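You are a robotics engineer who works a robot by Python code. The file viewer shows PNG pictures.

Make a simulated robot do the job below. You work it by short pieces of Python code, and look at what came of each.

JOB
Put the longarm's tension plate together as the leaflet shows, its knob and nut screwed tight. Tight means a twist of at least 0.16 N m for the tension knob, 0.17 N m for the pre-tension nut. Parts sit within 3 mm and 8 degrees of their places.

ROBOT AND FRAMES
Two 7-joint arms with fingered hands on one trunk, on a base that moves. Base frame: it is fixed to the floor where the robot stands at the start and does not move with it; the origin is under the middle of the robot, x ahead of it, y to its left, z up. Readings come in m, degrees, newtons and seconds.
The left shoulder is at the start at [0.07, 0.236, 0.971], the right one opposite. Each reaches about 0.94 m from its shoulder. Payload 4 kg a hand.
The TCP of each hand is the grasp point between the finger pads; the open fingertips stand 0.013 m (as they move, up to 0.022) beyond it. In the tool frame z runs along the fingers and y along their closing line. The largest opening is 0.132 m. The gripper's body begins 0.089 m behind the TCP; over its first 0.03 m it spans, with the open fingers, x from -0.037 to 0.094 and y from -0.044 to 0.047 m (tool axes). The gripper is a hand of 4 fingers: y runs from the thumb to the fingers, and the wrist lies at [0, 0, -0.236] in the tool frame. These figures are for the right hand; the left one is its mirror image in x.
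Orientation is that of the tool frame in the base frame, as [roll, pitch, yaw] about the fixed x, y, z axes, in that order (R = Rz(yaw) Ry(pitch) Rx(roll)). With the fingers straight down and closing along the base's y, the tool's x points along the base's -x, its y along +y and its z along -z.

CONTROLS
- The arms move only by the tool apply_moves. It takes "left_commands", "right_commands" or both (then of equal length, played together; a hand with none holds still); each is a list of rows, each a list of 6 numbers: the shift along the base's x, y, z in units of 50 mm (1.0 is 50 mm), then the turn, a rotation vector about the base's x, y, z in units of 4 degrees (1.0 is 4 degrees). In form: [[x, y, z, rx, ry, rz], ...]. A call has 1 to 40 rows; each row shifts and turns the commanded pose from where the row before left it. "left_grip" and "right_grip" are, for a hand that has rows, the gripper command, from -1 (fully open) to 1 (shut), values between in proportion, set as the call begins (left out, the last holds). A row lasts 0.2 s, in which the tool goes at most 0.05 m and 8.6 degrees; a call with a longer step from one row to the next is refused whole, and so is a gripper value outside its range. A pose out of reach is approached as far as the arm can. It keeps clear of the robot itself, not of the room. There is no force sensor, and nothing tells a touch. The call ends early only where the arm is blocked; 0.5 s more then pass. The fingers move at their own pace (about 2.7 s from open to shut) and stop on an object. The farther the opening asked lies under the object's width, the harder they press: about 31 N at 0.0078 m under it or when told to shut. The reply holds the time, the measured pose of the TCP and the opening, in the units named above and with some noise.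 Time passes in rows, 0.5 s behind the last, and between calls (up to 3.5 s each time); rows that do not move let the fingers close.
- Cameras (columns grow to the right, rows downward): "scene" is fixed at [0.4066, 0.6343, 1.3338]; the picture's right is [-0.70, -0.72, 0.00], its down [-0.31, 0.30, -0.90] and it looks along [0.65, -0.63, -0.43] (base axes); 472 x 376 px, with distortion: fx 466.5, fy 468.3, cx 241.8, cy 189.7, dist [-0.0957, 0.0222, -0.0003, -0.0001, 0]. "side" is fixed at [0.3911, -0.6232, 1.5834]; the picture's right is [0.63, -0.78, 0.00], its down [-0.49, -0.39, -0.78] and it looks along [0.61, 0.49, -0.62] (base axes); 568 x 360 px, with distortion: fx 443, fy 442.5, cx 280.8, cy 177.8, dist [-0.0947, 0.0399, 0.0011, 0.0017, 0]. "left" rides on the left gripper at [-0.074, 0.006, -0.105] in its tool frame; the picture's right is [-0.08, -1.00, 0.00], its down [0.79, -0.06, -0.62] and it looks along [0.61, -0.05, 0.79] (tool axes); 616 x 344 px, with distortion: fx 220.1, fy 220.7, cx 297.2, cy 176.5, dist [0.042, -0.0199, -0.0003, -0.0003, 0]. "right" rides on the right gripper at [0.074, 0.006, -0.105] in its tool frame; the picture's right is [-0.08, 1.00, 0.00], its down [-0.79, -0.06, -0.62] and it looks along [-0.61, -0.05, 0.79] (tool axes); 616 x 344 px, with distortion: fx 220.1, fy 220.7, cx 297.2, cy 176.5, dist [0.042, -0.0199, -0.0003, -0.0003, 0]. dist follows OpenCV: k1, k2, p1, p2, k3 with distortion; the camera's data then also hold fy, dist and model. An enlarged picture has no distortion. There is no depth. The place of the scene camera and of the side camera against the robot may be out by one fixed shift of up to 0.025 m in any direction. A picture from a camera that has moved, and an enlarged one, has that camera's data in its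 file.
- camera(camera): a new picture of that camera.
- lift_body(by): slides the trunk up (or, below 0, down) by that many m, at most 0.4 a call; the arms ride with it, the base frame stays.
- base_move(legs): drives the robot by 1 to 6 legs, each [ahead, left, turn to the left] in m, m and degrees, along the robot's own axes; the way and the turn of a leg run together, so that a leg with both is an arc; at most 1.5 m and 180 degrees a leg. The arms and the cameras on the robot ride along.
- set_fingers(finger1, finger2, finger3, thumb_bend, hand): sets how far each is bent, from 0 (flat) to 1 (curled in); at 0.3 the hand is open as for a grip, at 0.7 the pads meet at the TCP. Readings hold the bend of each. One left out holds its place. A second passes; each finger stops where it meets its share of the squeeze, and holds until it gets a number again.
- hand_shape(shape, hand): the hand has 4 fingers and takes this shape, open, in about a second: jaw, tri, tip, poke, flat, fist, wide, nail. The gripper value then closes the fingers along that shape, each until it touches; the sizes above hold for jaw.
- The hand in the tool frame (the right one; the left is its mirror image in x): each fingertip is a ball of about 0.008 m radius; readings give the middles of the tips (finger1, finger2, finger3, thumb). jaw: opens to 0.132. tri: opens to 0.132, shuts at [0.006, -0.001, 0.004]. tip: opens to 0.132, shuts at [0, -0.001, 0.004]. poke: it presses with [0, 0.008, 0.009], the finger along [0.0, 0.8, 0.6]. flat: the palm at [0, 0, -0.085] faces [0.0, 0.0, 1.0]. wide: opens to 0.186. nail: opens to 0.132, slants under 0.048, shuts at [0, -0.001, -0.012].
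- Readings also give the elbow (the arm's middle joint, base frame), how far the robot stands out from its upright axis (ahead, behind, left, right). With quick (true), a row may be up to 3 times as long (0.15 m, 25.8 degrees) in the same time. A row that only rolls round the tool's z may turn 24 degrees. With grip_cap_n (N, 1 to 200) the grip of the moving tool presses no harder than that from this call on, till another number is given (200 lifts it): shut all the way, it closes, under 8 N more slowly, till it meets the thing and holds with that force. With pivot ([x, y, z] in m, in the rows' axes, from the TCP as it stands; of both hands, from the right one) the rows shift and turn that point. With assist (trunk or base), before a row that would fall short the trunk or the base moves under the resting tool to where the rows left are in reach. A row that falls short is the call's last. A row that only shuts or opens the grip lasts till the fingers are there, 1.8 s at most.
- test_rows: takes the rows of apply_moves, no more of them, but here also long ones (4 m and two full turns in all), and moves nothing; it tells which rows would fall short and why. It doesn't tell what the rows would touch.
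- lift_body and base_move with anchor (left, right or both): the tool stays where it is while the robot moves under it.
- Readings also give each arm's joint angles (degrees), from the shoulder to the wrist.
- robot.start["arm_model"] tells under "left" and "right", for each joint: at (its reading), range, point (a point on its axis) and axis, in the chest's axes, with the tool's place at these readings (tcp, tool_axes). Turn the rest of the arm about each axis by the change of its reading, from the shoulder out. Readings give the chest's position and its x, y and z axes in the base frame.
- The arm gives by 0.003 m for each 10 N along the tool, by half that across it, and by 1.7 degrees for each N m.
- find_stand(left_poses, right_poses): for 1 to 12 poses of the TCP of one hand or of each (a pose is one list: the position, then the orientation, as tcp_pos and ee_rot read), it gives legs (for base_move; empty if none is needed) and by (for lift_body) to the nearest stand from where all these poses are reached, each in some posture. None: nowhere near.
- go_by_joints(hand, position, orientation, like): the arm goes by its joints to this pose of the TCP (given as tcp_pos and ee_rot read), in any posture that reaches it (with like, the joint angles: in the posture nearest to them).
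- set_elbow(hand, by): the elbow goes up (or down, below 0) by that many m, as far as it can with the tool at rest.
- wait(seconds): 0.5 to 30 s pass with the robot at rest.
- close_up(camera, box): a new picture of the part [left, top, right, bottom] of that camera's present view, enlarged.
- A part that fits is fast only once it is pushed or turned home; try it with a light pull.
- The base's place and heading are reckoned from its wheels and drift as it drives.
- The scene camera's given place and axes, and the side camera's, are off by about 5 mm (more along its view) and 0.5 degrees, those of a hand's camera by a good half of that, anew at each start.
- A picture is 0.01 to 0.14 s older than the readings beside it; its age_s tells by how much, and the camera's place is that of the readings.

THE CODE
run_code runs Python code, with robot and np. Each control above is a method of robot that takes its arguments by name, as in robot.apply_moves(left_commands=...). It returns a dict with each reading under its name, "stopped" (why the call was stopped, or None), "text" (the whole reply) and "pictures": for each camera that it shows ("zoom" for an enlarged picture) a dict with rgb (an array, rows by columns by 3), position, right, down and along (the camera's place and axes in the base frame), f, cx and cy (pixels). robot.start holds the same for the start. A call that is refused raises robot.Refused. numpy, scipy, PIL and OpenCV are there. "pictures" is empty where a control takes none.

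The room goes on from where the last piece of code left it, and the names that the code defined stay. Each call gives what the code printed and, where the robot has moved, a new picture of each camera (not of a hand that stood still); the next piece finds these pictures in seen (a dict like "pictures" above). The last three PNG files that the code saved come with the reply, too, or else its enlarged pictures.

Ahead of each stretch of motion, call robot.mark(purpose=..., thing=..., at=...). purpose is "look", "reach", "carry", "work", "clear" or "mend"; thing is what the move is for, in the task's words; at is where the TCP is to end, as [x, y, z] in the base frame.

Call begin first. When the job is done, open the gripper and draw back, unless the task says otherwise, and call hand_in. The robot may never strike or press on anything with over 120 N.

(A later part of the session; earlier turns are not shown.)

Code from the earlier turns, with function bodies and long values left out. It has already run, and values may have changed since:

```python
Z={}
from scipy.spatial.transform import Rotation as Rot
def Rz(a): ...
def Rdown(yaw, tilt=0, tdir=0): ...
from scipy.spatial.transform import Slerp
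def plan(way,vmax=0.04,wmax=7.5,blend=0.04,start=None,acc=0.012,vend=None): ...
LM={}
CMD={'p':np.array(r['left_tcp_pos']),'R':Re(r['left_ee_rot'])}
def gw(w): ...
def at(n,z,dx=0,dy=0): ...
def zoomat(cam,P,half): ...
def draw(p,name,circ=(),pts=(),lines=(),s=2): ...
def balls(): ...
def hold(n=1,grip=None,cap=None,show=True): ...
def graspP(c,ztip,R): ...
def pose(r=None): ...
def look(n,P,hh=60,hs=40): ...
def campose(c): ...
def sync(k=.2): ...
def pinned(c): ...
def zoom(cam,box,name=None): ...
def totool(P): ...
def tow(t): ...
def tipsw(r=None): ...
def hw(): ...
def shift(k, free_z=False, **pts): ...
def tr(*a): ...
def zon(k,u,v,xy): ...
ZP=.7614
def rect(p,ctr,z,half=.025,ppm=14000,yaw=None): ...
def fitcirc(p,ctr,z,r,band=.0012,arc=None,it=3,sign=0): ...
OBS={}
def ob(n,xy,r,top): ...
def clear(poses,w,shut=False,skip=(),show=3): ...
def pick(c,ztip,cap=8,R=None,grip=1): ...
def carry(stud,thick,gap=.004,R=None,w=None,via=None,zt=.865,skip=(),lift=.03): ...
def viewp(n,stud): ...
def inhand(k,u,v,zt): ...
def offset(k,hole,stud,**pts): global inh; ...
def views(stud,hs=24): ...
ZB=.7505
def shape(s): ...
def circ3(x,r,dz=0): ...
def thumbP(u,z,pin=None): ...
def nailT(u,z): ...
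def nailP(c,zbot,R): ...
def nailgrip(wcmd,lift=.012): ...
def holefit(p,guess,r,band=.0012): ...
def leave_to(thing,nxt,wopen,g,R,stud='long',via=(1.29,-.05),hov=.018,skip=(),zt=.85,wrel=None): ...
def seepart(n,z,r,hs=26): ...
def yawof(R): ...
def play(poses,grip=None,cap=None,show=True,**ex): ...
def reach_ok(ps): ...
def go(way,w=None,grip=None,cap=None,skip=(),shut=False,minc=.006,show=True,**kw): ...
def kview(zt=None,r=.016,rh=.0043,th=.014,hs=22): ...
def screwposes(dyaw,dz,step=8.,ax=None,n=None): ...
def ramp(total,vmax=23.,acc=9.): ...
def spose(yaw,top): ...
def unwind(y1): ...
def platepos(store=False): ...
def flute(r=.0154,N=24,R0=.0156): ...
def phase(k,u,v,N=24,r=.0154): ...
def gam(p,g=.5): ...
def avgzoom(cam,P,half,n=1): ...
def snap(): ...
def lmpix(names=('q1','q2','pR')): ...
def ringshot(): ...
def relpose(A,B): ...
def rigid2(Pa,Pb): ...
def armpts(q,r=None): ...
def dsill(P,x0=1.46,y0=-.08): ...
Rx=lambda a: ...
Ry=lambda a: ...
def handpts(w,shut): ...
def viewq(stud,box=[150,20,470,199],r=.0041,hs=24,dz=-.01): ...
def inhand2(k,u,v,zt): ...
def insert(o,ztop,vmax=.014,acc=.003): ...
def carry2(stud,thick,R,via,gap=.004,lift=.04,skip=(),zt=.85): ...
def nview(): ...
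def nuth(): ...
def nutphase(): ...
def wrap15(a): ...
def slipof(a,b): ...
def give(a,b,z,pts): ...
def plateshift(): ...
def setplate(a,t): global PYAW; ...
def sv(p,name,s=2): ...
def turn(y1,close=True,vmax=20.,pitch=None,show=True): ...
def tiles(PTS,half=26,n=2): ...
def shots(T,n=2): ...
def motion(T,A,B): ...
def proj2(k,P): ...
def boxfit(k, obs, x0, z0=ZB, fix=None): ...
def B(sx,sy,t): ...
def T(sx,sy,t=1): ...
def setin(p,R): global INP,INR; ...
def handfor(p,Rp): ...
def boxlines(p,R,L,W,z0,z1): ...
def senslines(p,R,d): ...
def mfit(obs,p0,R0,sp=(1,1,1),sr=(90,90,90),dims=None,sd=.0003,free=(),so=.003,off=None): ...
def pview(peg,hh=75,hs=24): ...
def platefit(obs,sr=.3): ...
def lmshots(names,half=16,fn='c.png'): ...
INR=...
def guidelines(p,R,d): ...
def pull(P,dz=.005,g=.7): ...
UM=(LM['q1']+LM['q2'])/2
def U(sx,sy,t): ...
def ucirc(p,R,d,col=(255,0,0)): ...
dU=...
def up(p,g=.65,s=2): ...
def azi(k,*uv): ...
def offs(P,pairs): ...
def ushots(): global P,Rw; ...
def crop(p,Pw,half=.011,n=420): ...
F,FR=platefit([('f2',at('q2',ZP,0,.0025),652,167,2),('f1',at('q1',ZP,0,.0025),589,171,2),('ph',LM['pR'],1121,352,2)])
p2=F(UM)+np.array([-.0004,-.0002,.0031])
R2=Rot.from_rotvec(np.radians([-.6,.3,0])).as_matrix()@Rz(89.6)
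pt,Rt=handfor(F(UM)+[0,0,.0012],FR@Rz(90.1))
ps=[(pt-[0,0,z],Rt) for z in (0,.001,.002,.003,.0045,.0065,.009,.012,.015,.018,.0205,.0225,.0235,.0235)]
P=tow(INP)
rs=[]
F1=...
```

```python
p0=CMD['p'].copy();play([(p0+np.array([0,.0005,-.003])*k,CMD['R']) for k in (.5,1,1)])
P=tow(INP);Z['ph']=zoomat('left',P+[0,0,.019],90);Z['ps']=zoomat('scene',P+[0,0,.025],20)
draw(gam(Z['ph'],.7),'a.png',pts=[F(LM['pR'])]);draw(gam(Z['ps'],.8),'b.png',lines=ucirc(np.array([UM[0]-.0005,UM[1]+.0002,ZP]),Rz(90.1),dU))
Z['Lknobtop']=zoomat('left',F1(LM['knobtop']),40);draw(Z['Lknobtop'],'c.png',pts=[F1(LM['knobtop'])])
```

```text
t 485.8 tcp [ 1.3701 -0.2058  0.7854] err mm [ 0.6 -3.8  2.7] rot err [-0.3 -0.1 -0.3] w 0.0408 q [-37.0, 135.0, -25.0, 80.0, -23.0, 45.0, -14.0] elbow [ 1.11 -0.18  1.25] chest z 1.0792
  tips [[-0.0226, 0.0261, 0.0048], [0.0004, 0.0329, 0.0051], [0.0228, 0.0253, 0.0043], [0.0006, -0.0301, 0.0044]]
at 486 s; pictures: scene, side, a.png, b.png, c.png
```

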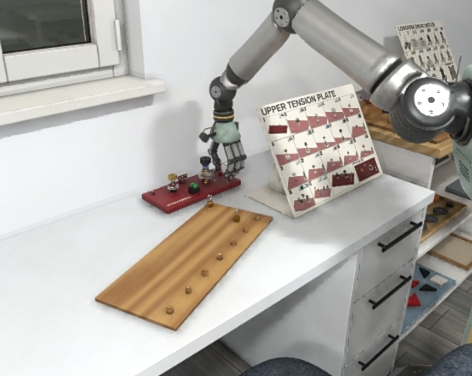

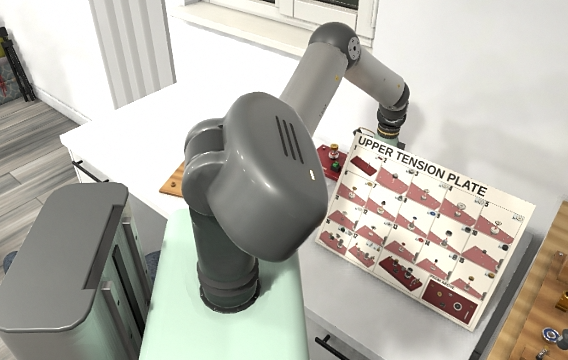

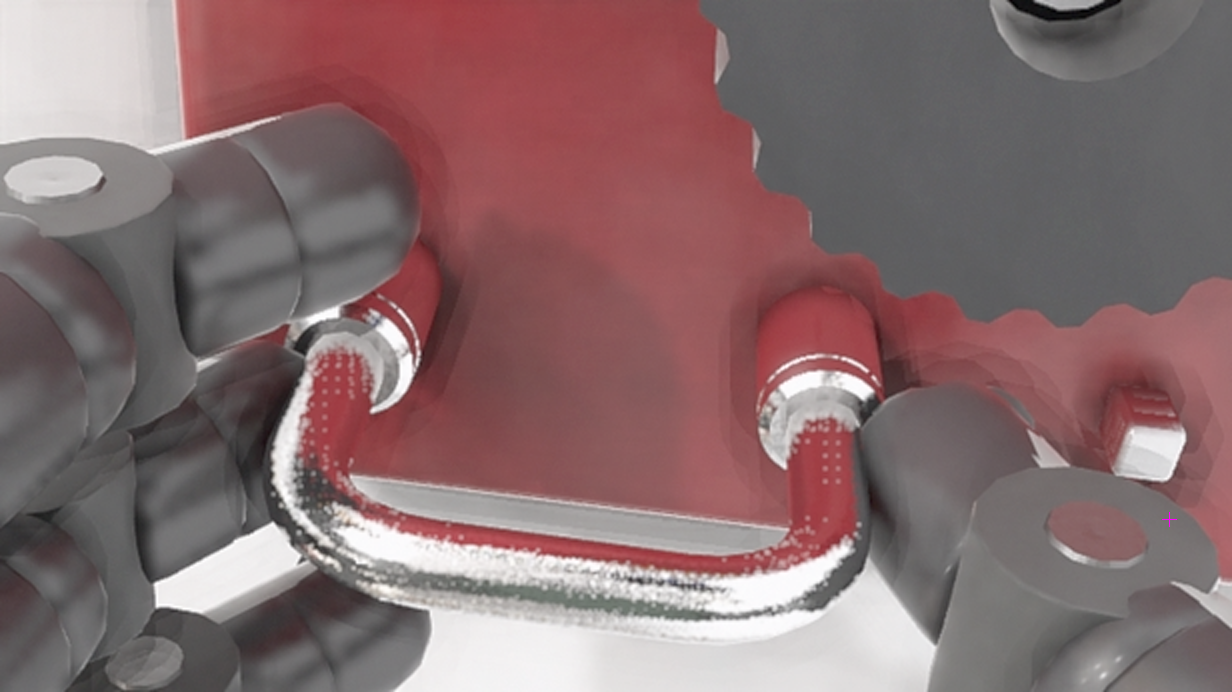

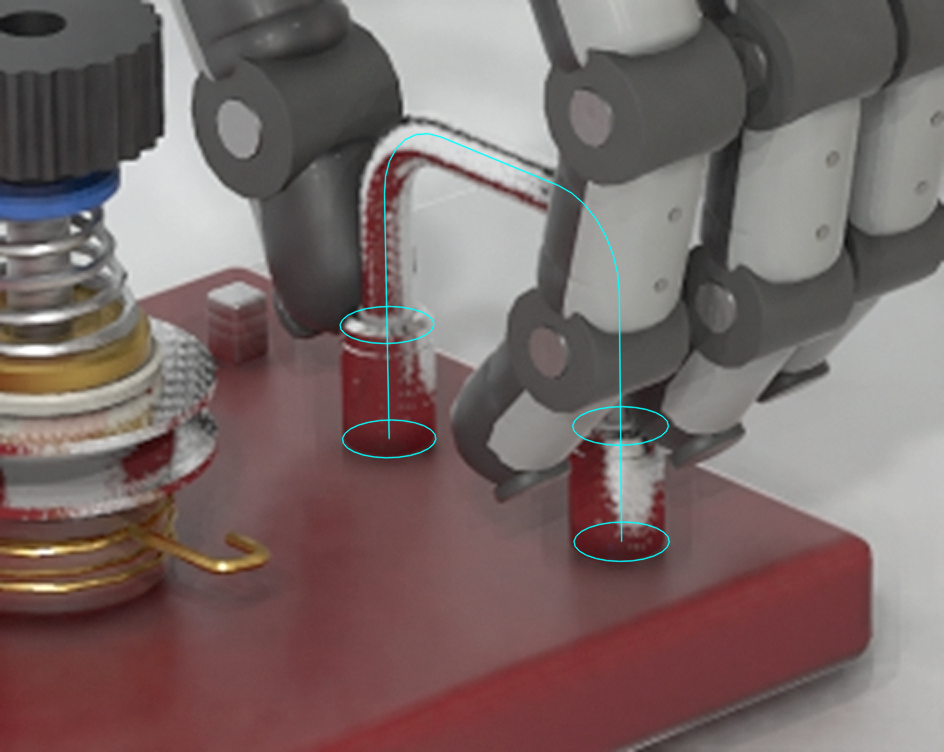

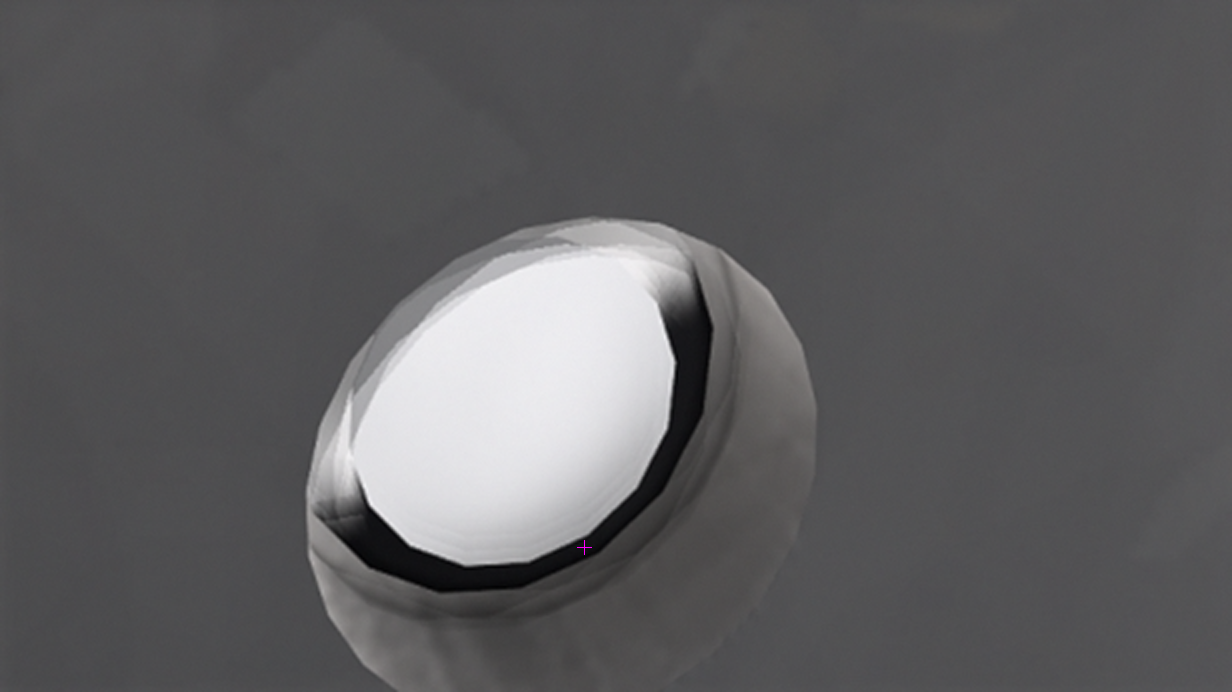

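```python
pull(np.array([UM[0],UM[1],.78]),dz=.0088)
P=tow(INP);Z['ph']=zoomat('left',P+[0,0,.019],90);draw(gam(Z['ph'],.7),'a.png',pts=[F(LM['pR'])])
```

```text
t 486.7 tcp [ 1.3688 -0.2045  0.7885] err mm [-0.7 -2.5 -3. ] rot err [-0.1 -0.1 -0.2] w 0.041 q [-36.0, 135.0, -26.0, 81.0, -23.0, 45.0, -14.0] elbow [ 1.11 -0.18  1.25] chest z 1.0794
  tips [[-0.0226, 0.0261, 0.0048], [0.0004, 0.0329, 0.0051], [0.0228, 0.0258, 0.005], [0.0006, -0.0301, 0.0044]]
at 487 s; pictures: scene, left, side, b.png, a.png
```

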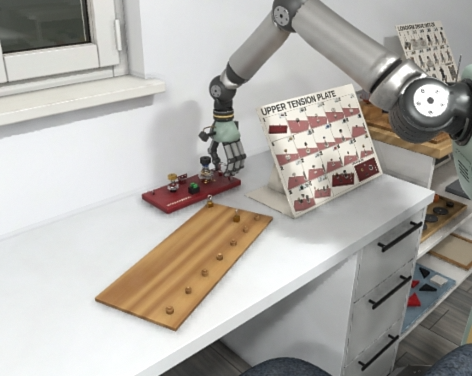

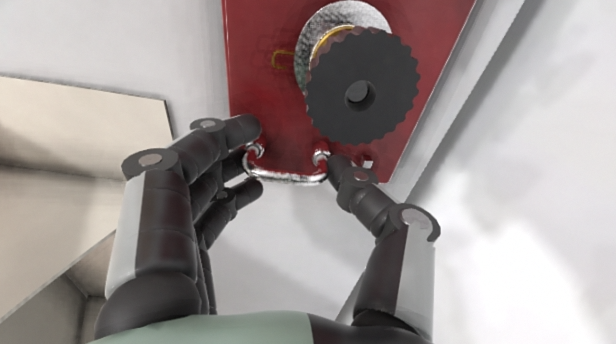

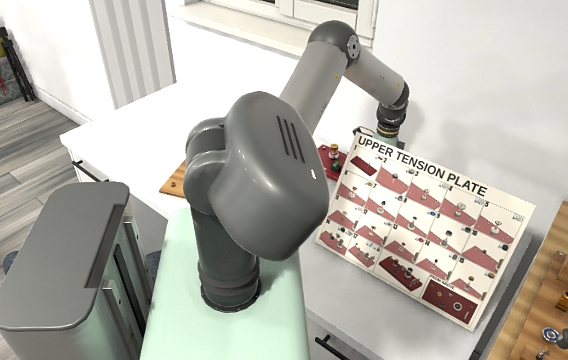

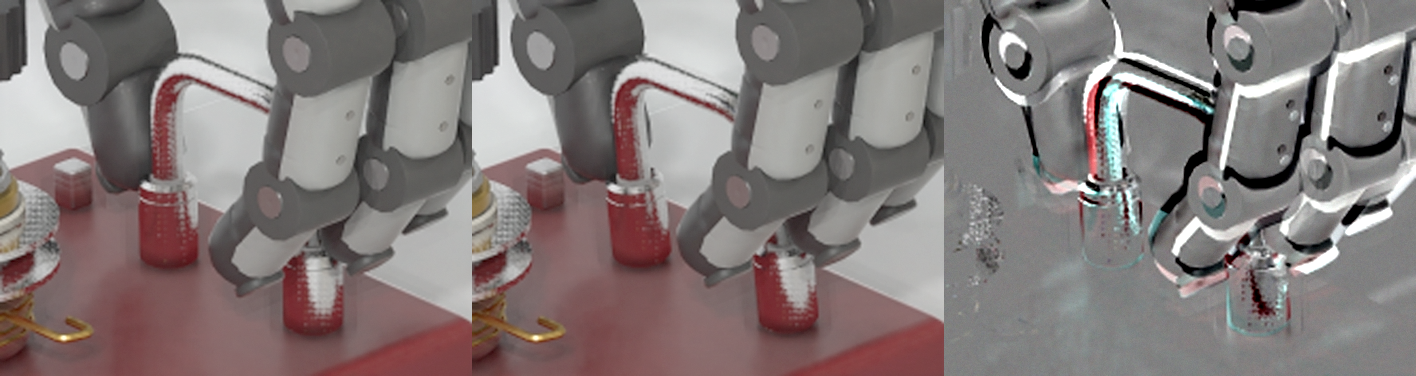

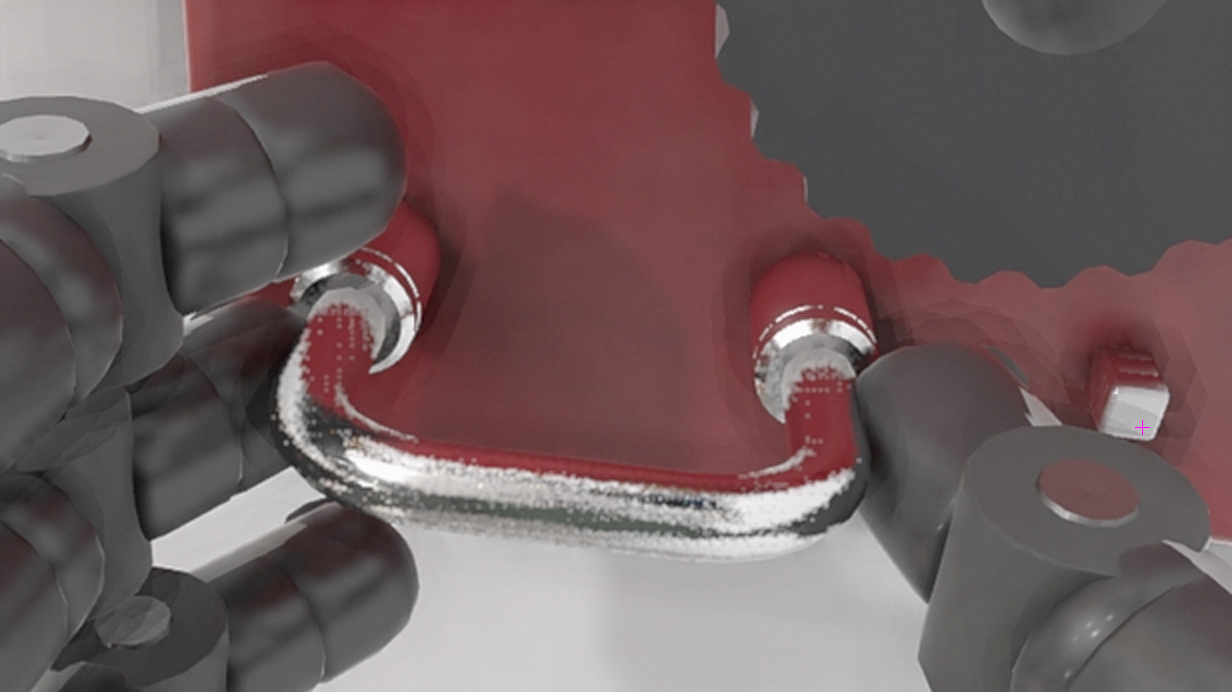

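```python
robot.mark(purpose='clear',thing='U-bar',at=(CMD['p']+[0,0,.05]).round(4).tolist())
p0=CMD['p'].copy();play([(p0+[0,-.0015,-.0022],CMD['R'])],show=False)
hold(1,grip=gw(.064),cap=12)
for i,t in enumerate(np.linspace(0,1,5)):ob('ubarP%d'%i,LM['q2']+(LM['q1']-LM['q2'])*t,.006 if i in(0,4) else .0035,.8105)
Z['ps']=zoomat('scene',np.array([UM[0],UM[1],.78]),20);draw(gam(Z['ps'],.8),'b.png',lines=ucirc(np.array([UM[0]-.0005,UM[1]+.0002,ZP]),Rz(90.1),dU))
Z['ph']=zoomat('left',np.array([UM[0],UM[1],.785]),90);draw(gam(Z['ph'],.7),'a.png',pts=[F(LM['pR'])])
```

```text
t 488.9 tcp [ 1.3696 -0.2034  0.7869] err mm [ 0.1  0.1 -2.4] rot err [ 0.1  0.1 -0.2] w 0.0639 q [-37.0, 135.0, -26.0, 81.0, -23.0, 45.0, -14.0] elbow [ 1.11 -0.18  1.25] chest z 1.0795
  tips [[-0.0227, 0.0388, 0.0045], [0.0002, 0.0426, 0.0052], [0.0231, 0.0397, 0.0053], [-0.0005, -0.0403, 0.0031]]
at 489 s; pictures: scene, left, side, b.png, a.png
```

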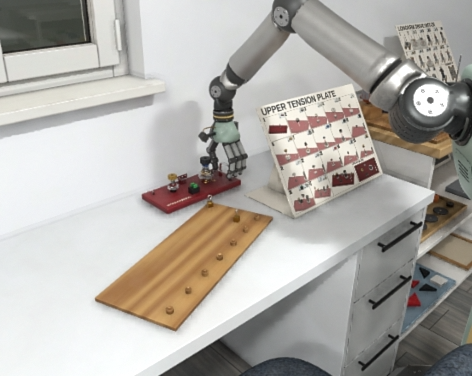

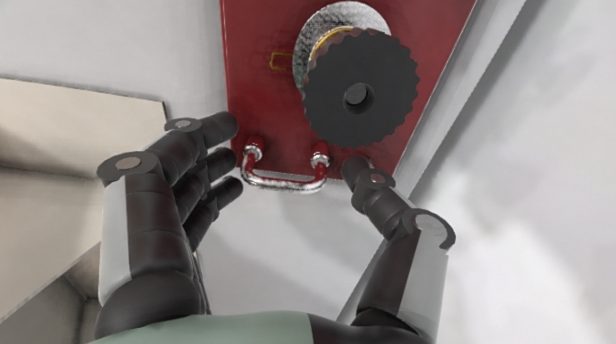

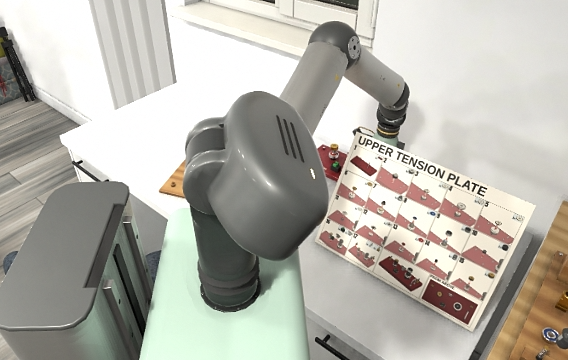

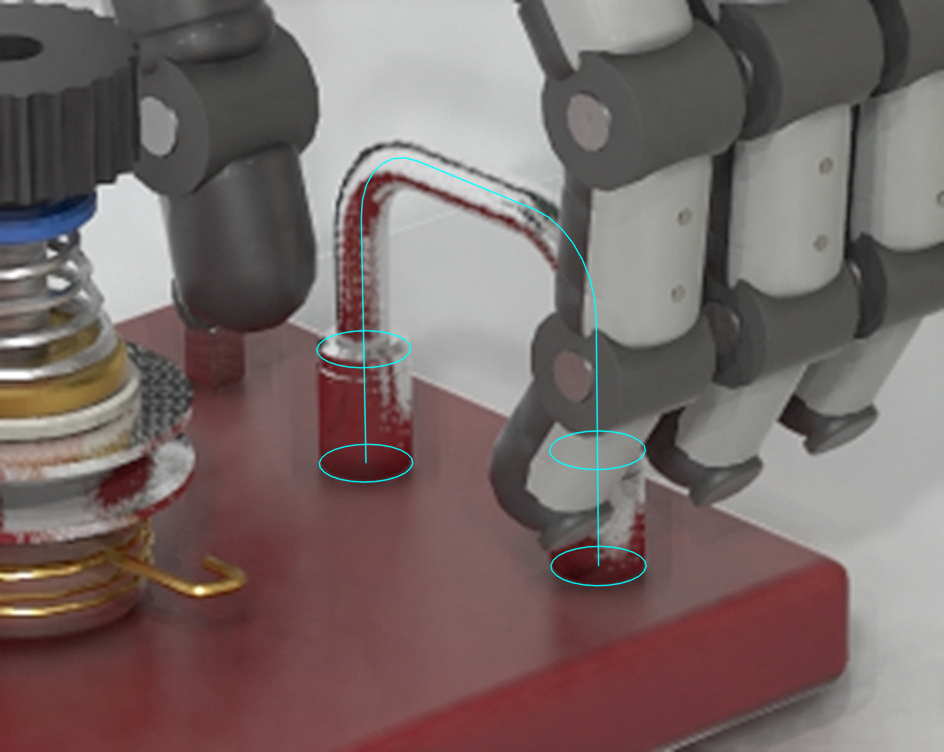

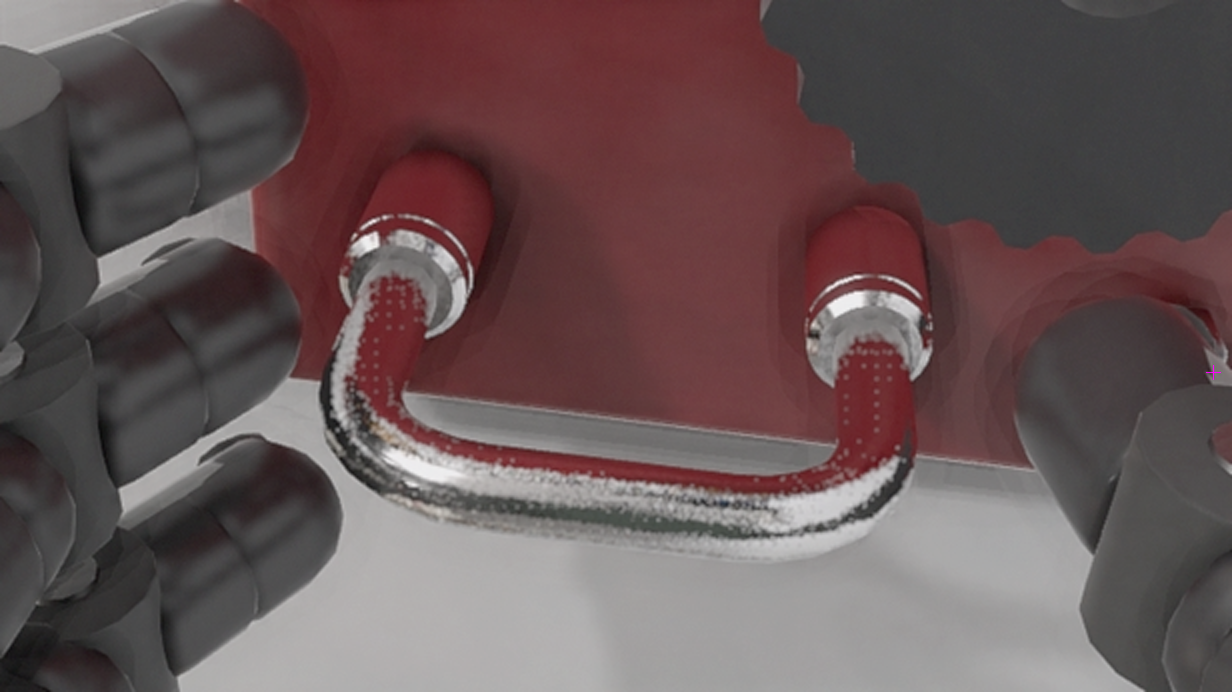

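```python
LM['eyeA']=np.array([1.2735,-.0628,ZB]);R=Rdown(159.8,4.5,249.8)
p0=CMD['p'].copy();R0=CMD['R'].copy();sl=Slerp([0,1],Rot.from_matrix([R0,R]))
robot.mark(purpose='reach',thing='eyelet',at=[1.2735,-.0628,.770])
way=[(p0+[0,0,.06],R0),(np.array([1.315,-.135,.855]),sl(.45).as_matrix()),(at('eyeA',.83),R),(at('eyeA',.80),R)]
ps=plan(way,blend=.025,wmax=8.2);sk=tuple('ubarP%d'%i for i in range(5))+('q1','q2','pR')
print(len(ps),clear(ps,.064,False,sk),clear(ps[4:],.05,False,('q1','q2')),[round(p[0][2],3) for p in ps]);assert reach_ok(ps)
play(ps[:3],show=False);play(ps[3:],grip=gw(.032))
a,b=look('w',at('eyeA',.768),60,20);draw(a,'a.png',balls());draw(b,'b.png',balls())
```

```text
14 [('Lstack2', 2.1, 'th'), ('long', 9.8, 'th'), ('eye1', 22.4, 'f')] [('Lstack2', 2.9, 'th'), ('long', 12.9, 'th'), ('eye1', 15.9, 'f')] [np.float64(0.797), np.float64(0.817), np.float64(0.842), np.float64(0.851), np.float64(0.852), np.float64(0.854), np.float64(0.854), np.float64(0.85), np.float64(0.844), np.float64(0.839), np.float64(0.834), np.float64(0.825), np.float64(0.808), np.float64(0.8)]
t 492.6 tcp [ 1.2714 -0.0624  0.7973] err mm [-2.1  0.4 -2.7] rot err [-0.   0.  -0.4] w 0.0317 q [8.0, 127.0, -56.0, 97.0, -38.0, 35.0, 29.0] elbow [ 1.02 -0.03  1.27] chest z 1.0816
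  tips [[-0.0235, 0.024, 0.0044], [-0.0005, 0.024, 0.005], [0.0233, 0.0233, 0.0059], [-0.0002, -0.025, 0.0033]]
at 493 s; pictures: scene, left, side, a.png, b.png
```

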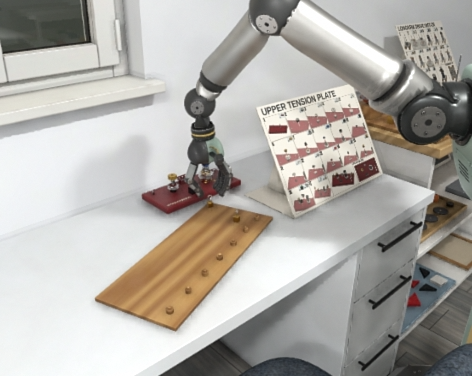

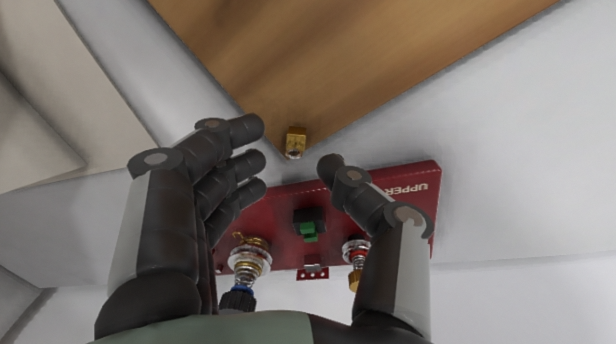

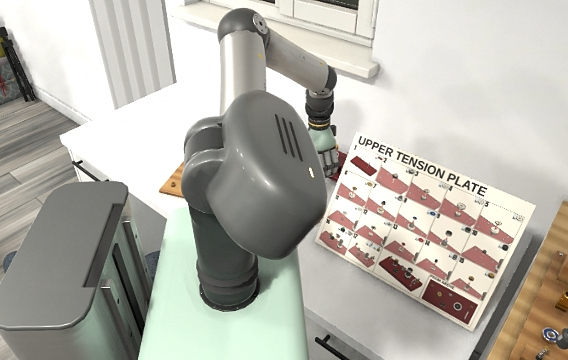

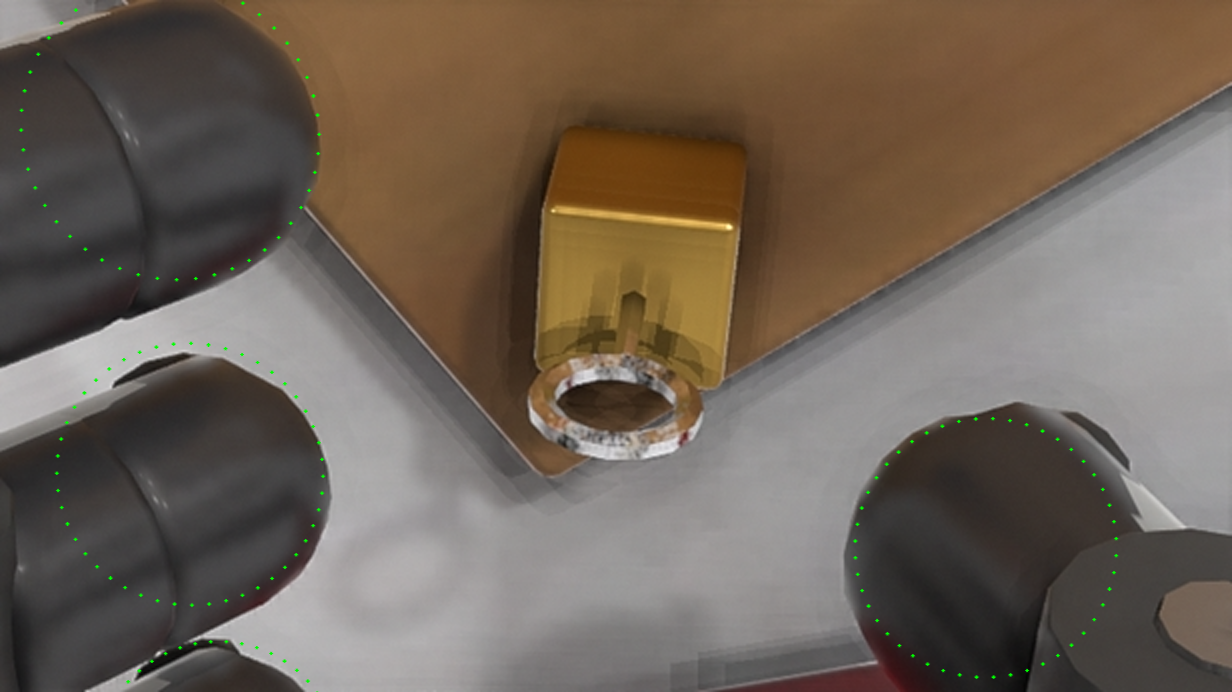

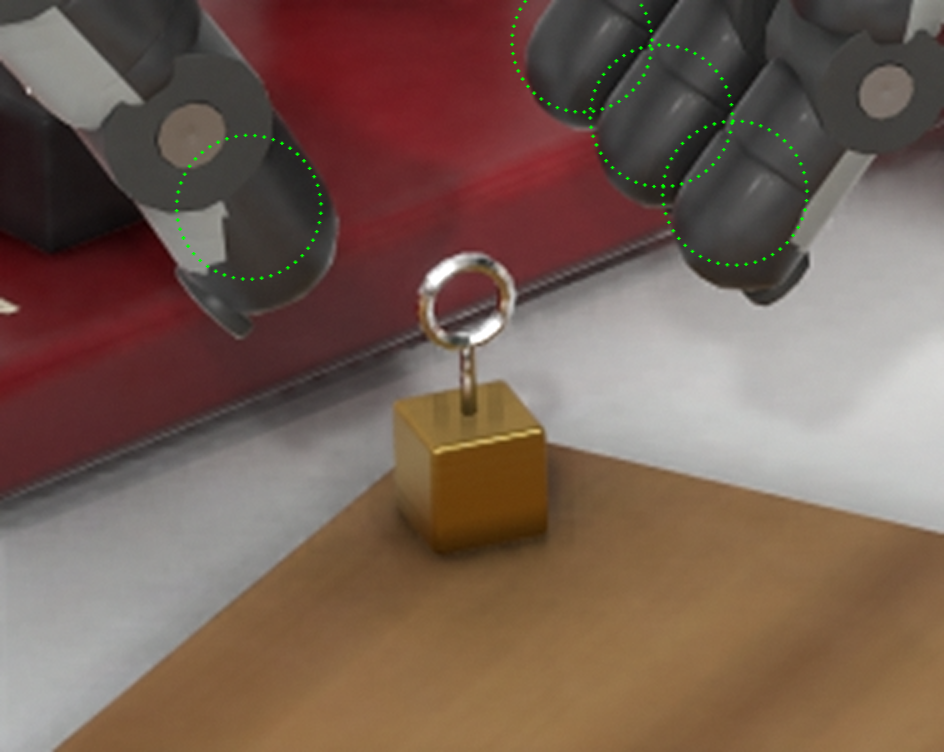

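```python
DE=[.0137,.0137,.0133,.0276]
RG_=lambda d:(0,0,d[3])
oh=[('wh',B(1,1,1),543,205),('wh',B(1,-1,1),741,226),('wh',B(1,1,0),564,124),('wh',B(1,-1,0),747,143),('wh',B(-1,1,1),533,368),('wh',B(-1,-1,1),723,389),('wh',RG_,616,406)]
os_=[('ws',B(1,-1,1),432,451),('ws',B(1,1,1),545,429),('ws',B(1,-1,0),436,554),('ws',B(1,1,0),548,536),('ws',B(-1,-1,1),393,404),('ws',B(-1,1,1),503,381),('ws',RG_,467,300)]
pE,RE,dE=mfit(oh+os_,LM['eyeA']+[0,0,.004],Rz(159.8),sr=(.2,.2,90),dims=DE,sd=.0003,free=('ws',),so=.001,off={'ws':np.array([-.002,0,-.004])})
print(totool(pE))
Z['chk']=zoomat('scene',LM['pL'],20);draw(Z['chk'],'c.png',pts=[LM['pL']+[-.0005,.0002,0],LM['nuttop']+[-.0005,.0002,0]])
```

```text
pos [ 1.2733 -0.0619  0.756 ] yaw 160.1 lean xy [-0.1 -0. ] dims [13.1 13.6 13.2 27.7] sig [0.45 0.21 0.91 0.15 0.17 0.25] rms 0.89 {'ws': array([ 0.1,  0.3, -0.5])}
[-0.00051777 -0.00417517  0.04375761]
at 493 s; pictures: c.png
```

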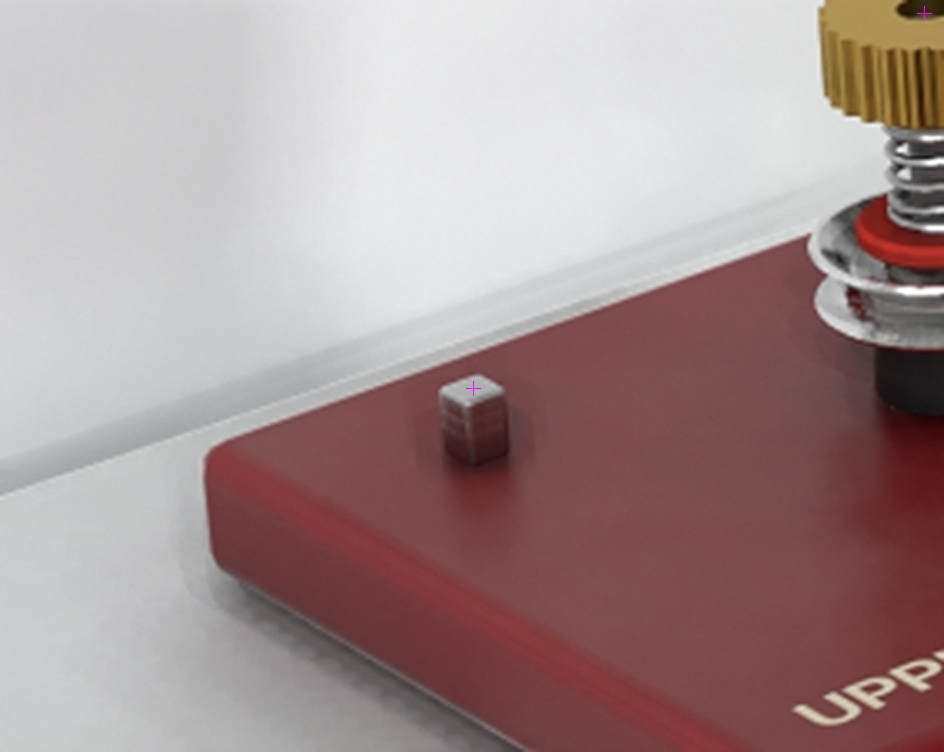

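```python
R=Rdown(160.1,4.5,250.1);c=np.array([1.2738,-.0621,.755+.0108]);g=c-R@np.array([.0003,.0003,.0046]);print(g)
ps=plan([(g,R)],acc=.006,vmax=.015);assert reach_ok(ps);play(ps,show=False)
hold(2,grip=gw(.007),cap=12)
a,b=look('w',at('eyeA',.772),60,20);draw(a,'a.png',balls());draw(b,'b.png',balls())
```

```text
[ 1.27374256 -0.06137731  0.77036228]
t 495.4 tcp [ 1.2717 -0.0621  0.7681] err mm [-2.  -0.7 -2.3] rot err [ 0.1  0.2 -0.2] w 0.0105 q [8.0, 123.0, -57.0, 96.0, -37.0, 32.0, 29.0] elbow [ 1.03 -0.02  1.25] chest z 1.0816
  tips [[-0.0235, 0.0083, 0.0029], [-0.0001, 0.0163, 0.0055], [0.0228, 0.0068, 0.0031], [0.0002, -0.0117, 0.0023]]
at 495 s; pictures: scene, left, side, a.png, b.png
```

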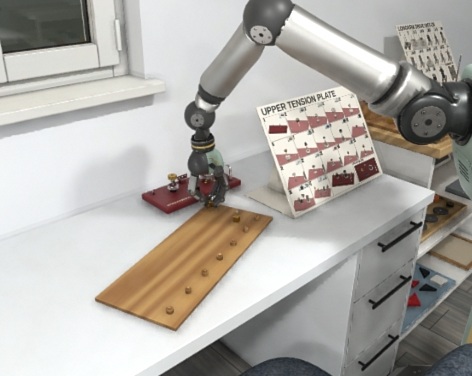

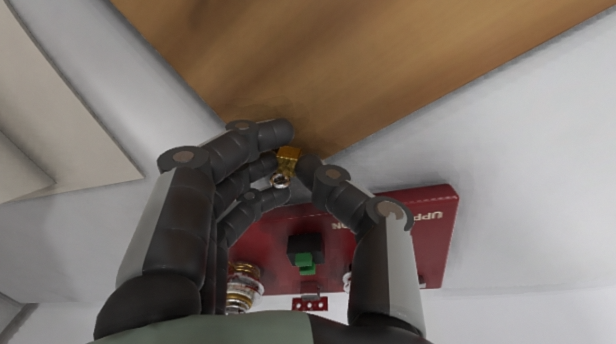

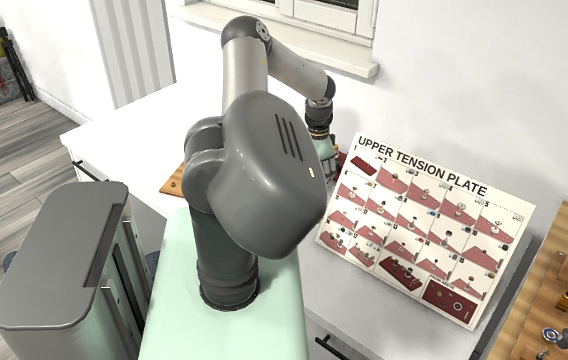

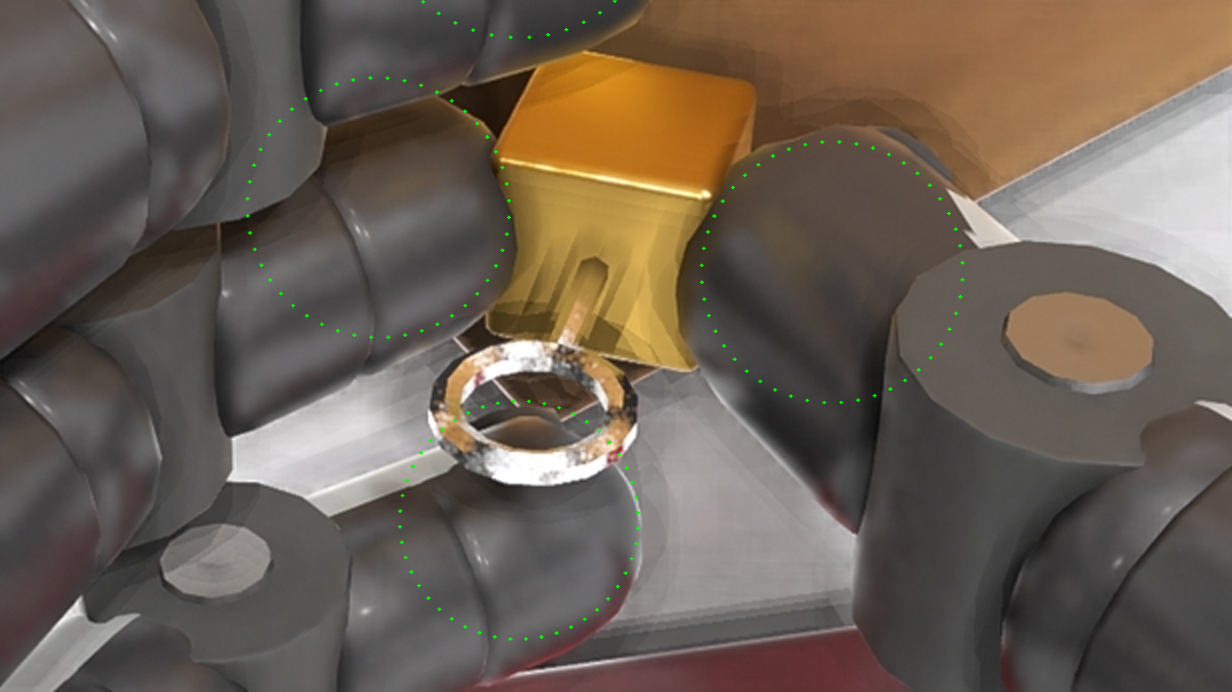

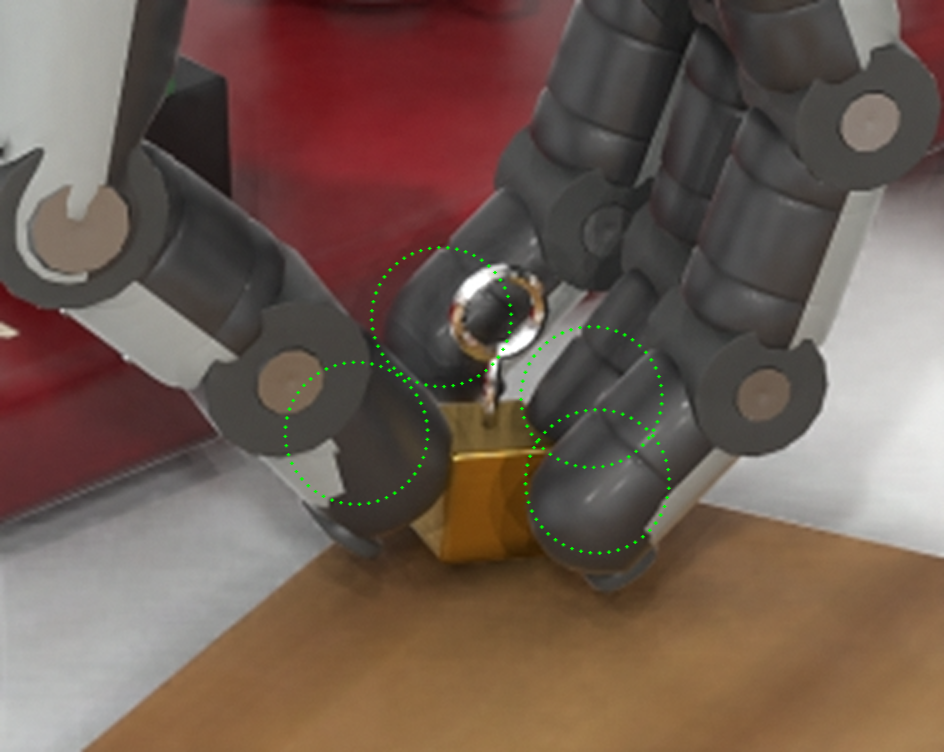

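```python
del OBS['eye1']
INP=np.array([.0005,-.0009,.0147]);INR=Rot.from_rotvec([np.radians(6.8),0,0]).as_matrix()@np.diag([-1.,1,-1]);print(INR.round(3))
pt,Rt=handfor(at('pL',LM['pL'][2]+.010,.001,-.001),Rz(270))
robot.mark(purpose='carry',thing='eyelet',at=handfor(at('pL',ZP),Rz(270))[0].round(4).tolist())
p0=CMD['p'].copy();sl=Slerp([0,1],Rot.from_matrix([CMD['R'],Rt]))
go([(p0+[0,.002,.05],sl(.1).as_matrix()),(np.array([1.34,.015,.842]),sl(.62).as_matrix()),(pt+[-.004,0,.035],Rt),(pt,Rt)],shut=True,w=.014,skip=('pL',),blend=.03,wmax=8.2)
pview('pL',60,16)
draw(Z['ph'],'a.png');draw(Z['ps'],'b.png',pts=[LM['pL']+[-.0005,.0002,0]])
```

```text
[[-1.     0.     0.   ]
 [ 0.     0.993  0.118]
 [ 0.     0.118 -0.993]]
rows 18 clear [('Sstack2', 14.7, 'f'), ('short', 21.5, 'f'), ('Sstack', 23.5, 'f')]
t 500.2 tcp [1.4195 0.017  0.7913] err mm [-0.7 -0.1 -3.1] rot err [ 0.2 -0.2 -0.2] w 0.0085 q [-15.0, 106.0, -23.0, 50.0, -60.0, 34.0, 109.0] elbow [ 1.09 -0.04  1.16] chest z 1.0818
  tips [[-0.0236, 0.0092, 0.0038], [-0.0004, 0.0145, 0.0054], [0.0228, 0.0085, 0.0034], [-0.0001, -0.0137, 0.0028]]
at 500 s; pictures: scene, left, side, a.png, b.png
```

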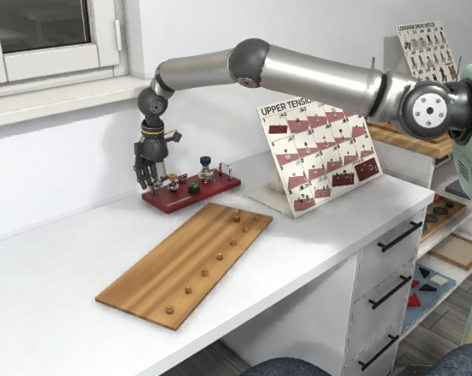

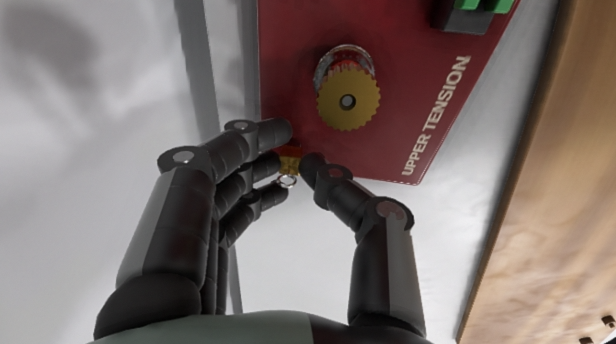

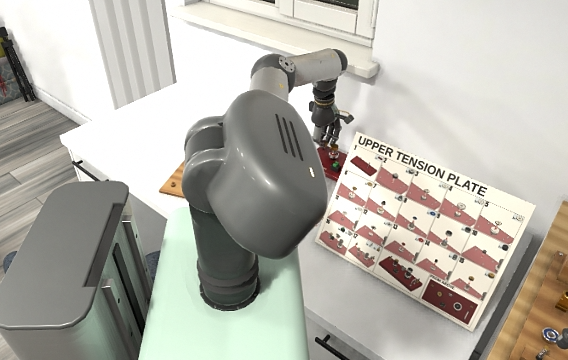

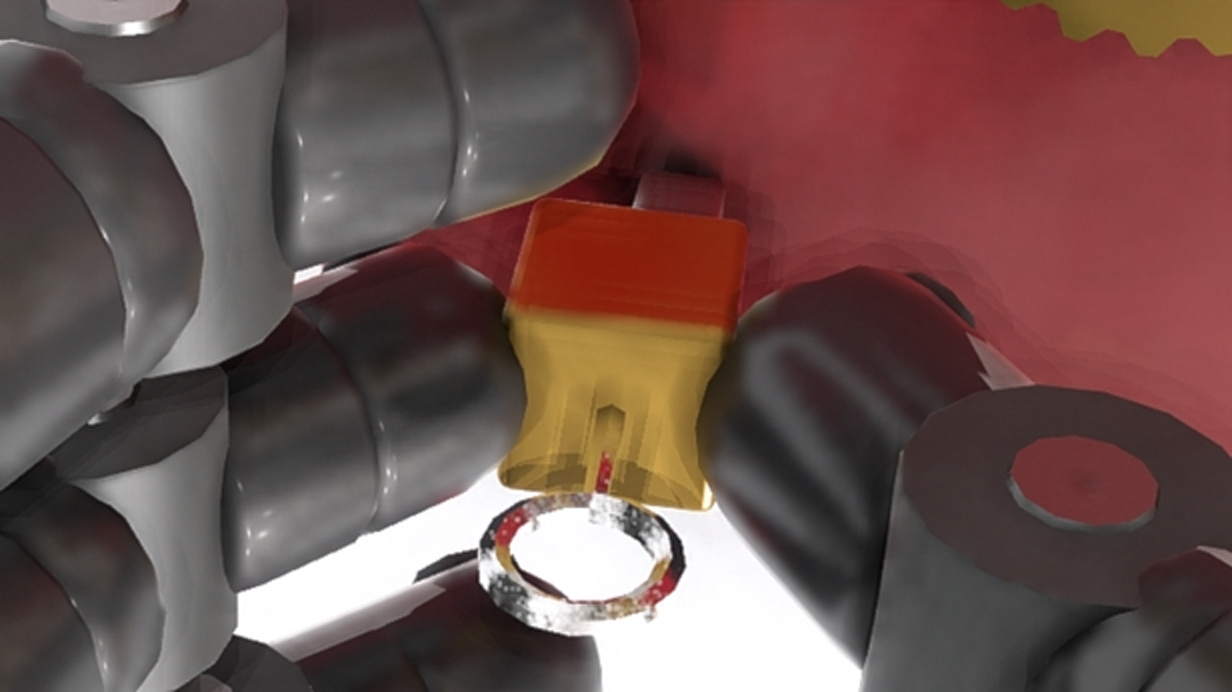

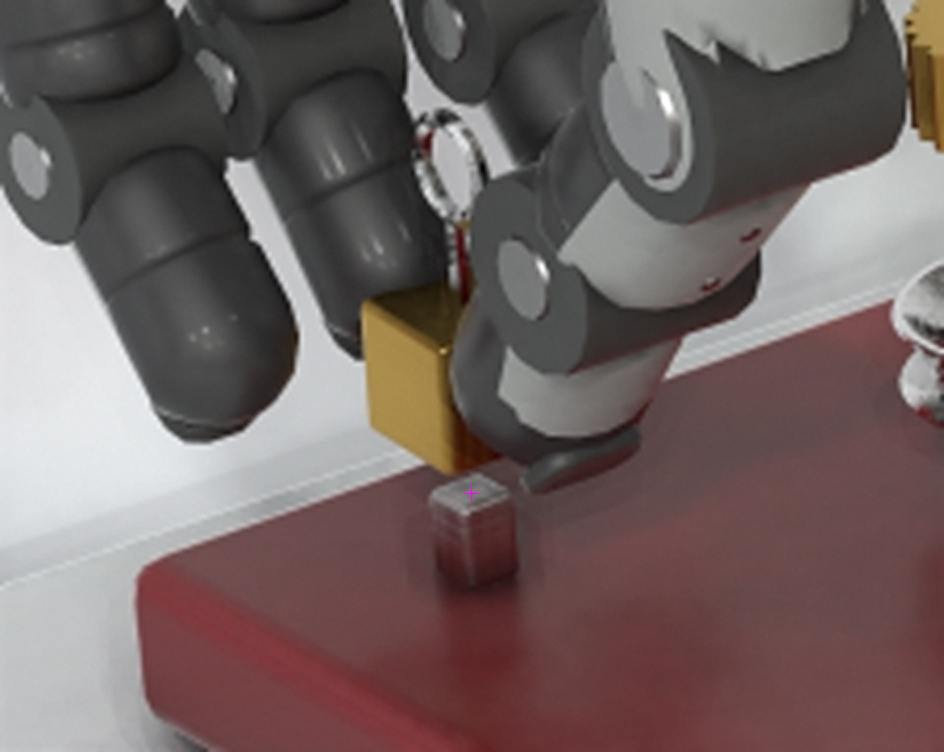

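```python
oh=[('ph',B(1,1,1),506,303),('ph',B(1,-1,1),737,331),('ph',B(1,1,0),536,197),('ph',B(1,-1,0),750,222),('ph',B(-1,1,1),497,485),('ph',B(-1,-1,1),713,513),('ph',RG_,582,563)]
os_=[('ps',B(-1,1,1),363,303),('ps',B(-1,-1,1),445,353),('ps',B(-1,1,0),370,428),('ps',B(-1,-1,0),452,477),('ps',RG_,451,166)]
dE=np.array([.0135,.0136,.0132,.0277])
p2,R2,_=mfit(oh,tow(INP),CMD['R']@INR,dims=dE,sd=.00005)
Z['Lnuttop']=zoomat('left',LM['nuttop'],30);draw(Z['Lnuttop'],'c.png',pts=[LM['nuttop']])
ps_,Rs_,_=mfit(os_,p2-[0,0,.004],R2,sp=(.002,.002,.002),dims=dE,sd=.00005)
```

```text
pos [1.4213 0.0167 0.7799] yaw -90.5 lean xy [-1.9 -0.3] dims [13.5 13.6 13.1 27.7] sig [0.07 0.3  0.47 0.34 0.2  0.26] rms 0.97 {}
pos [1.421  0.0173 0.7751] yaw -89.7 lean xy [-1.9  0.3] dims [13.5 13.6 13.2 27.7] sig [1.51 0.93 0.83 0.47 0.49 0.64] rms 0.9 {}
at 500 s; pictures: c.png
```

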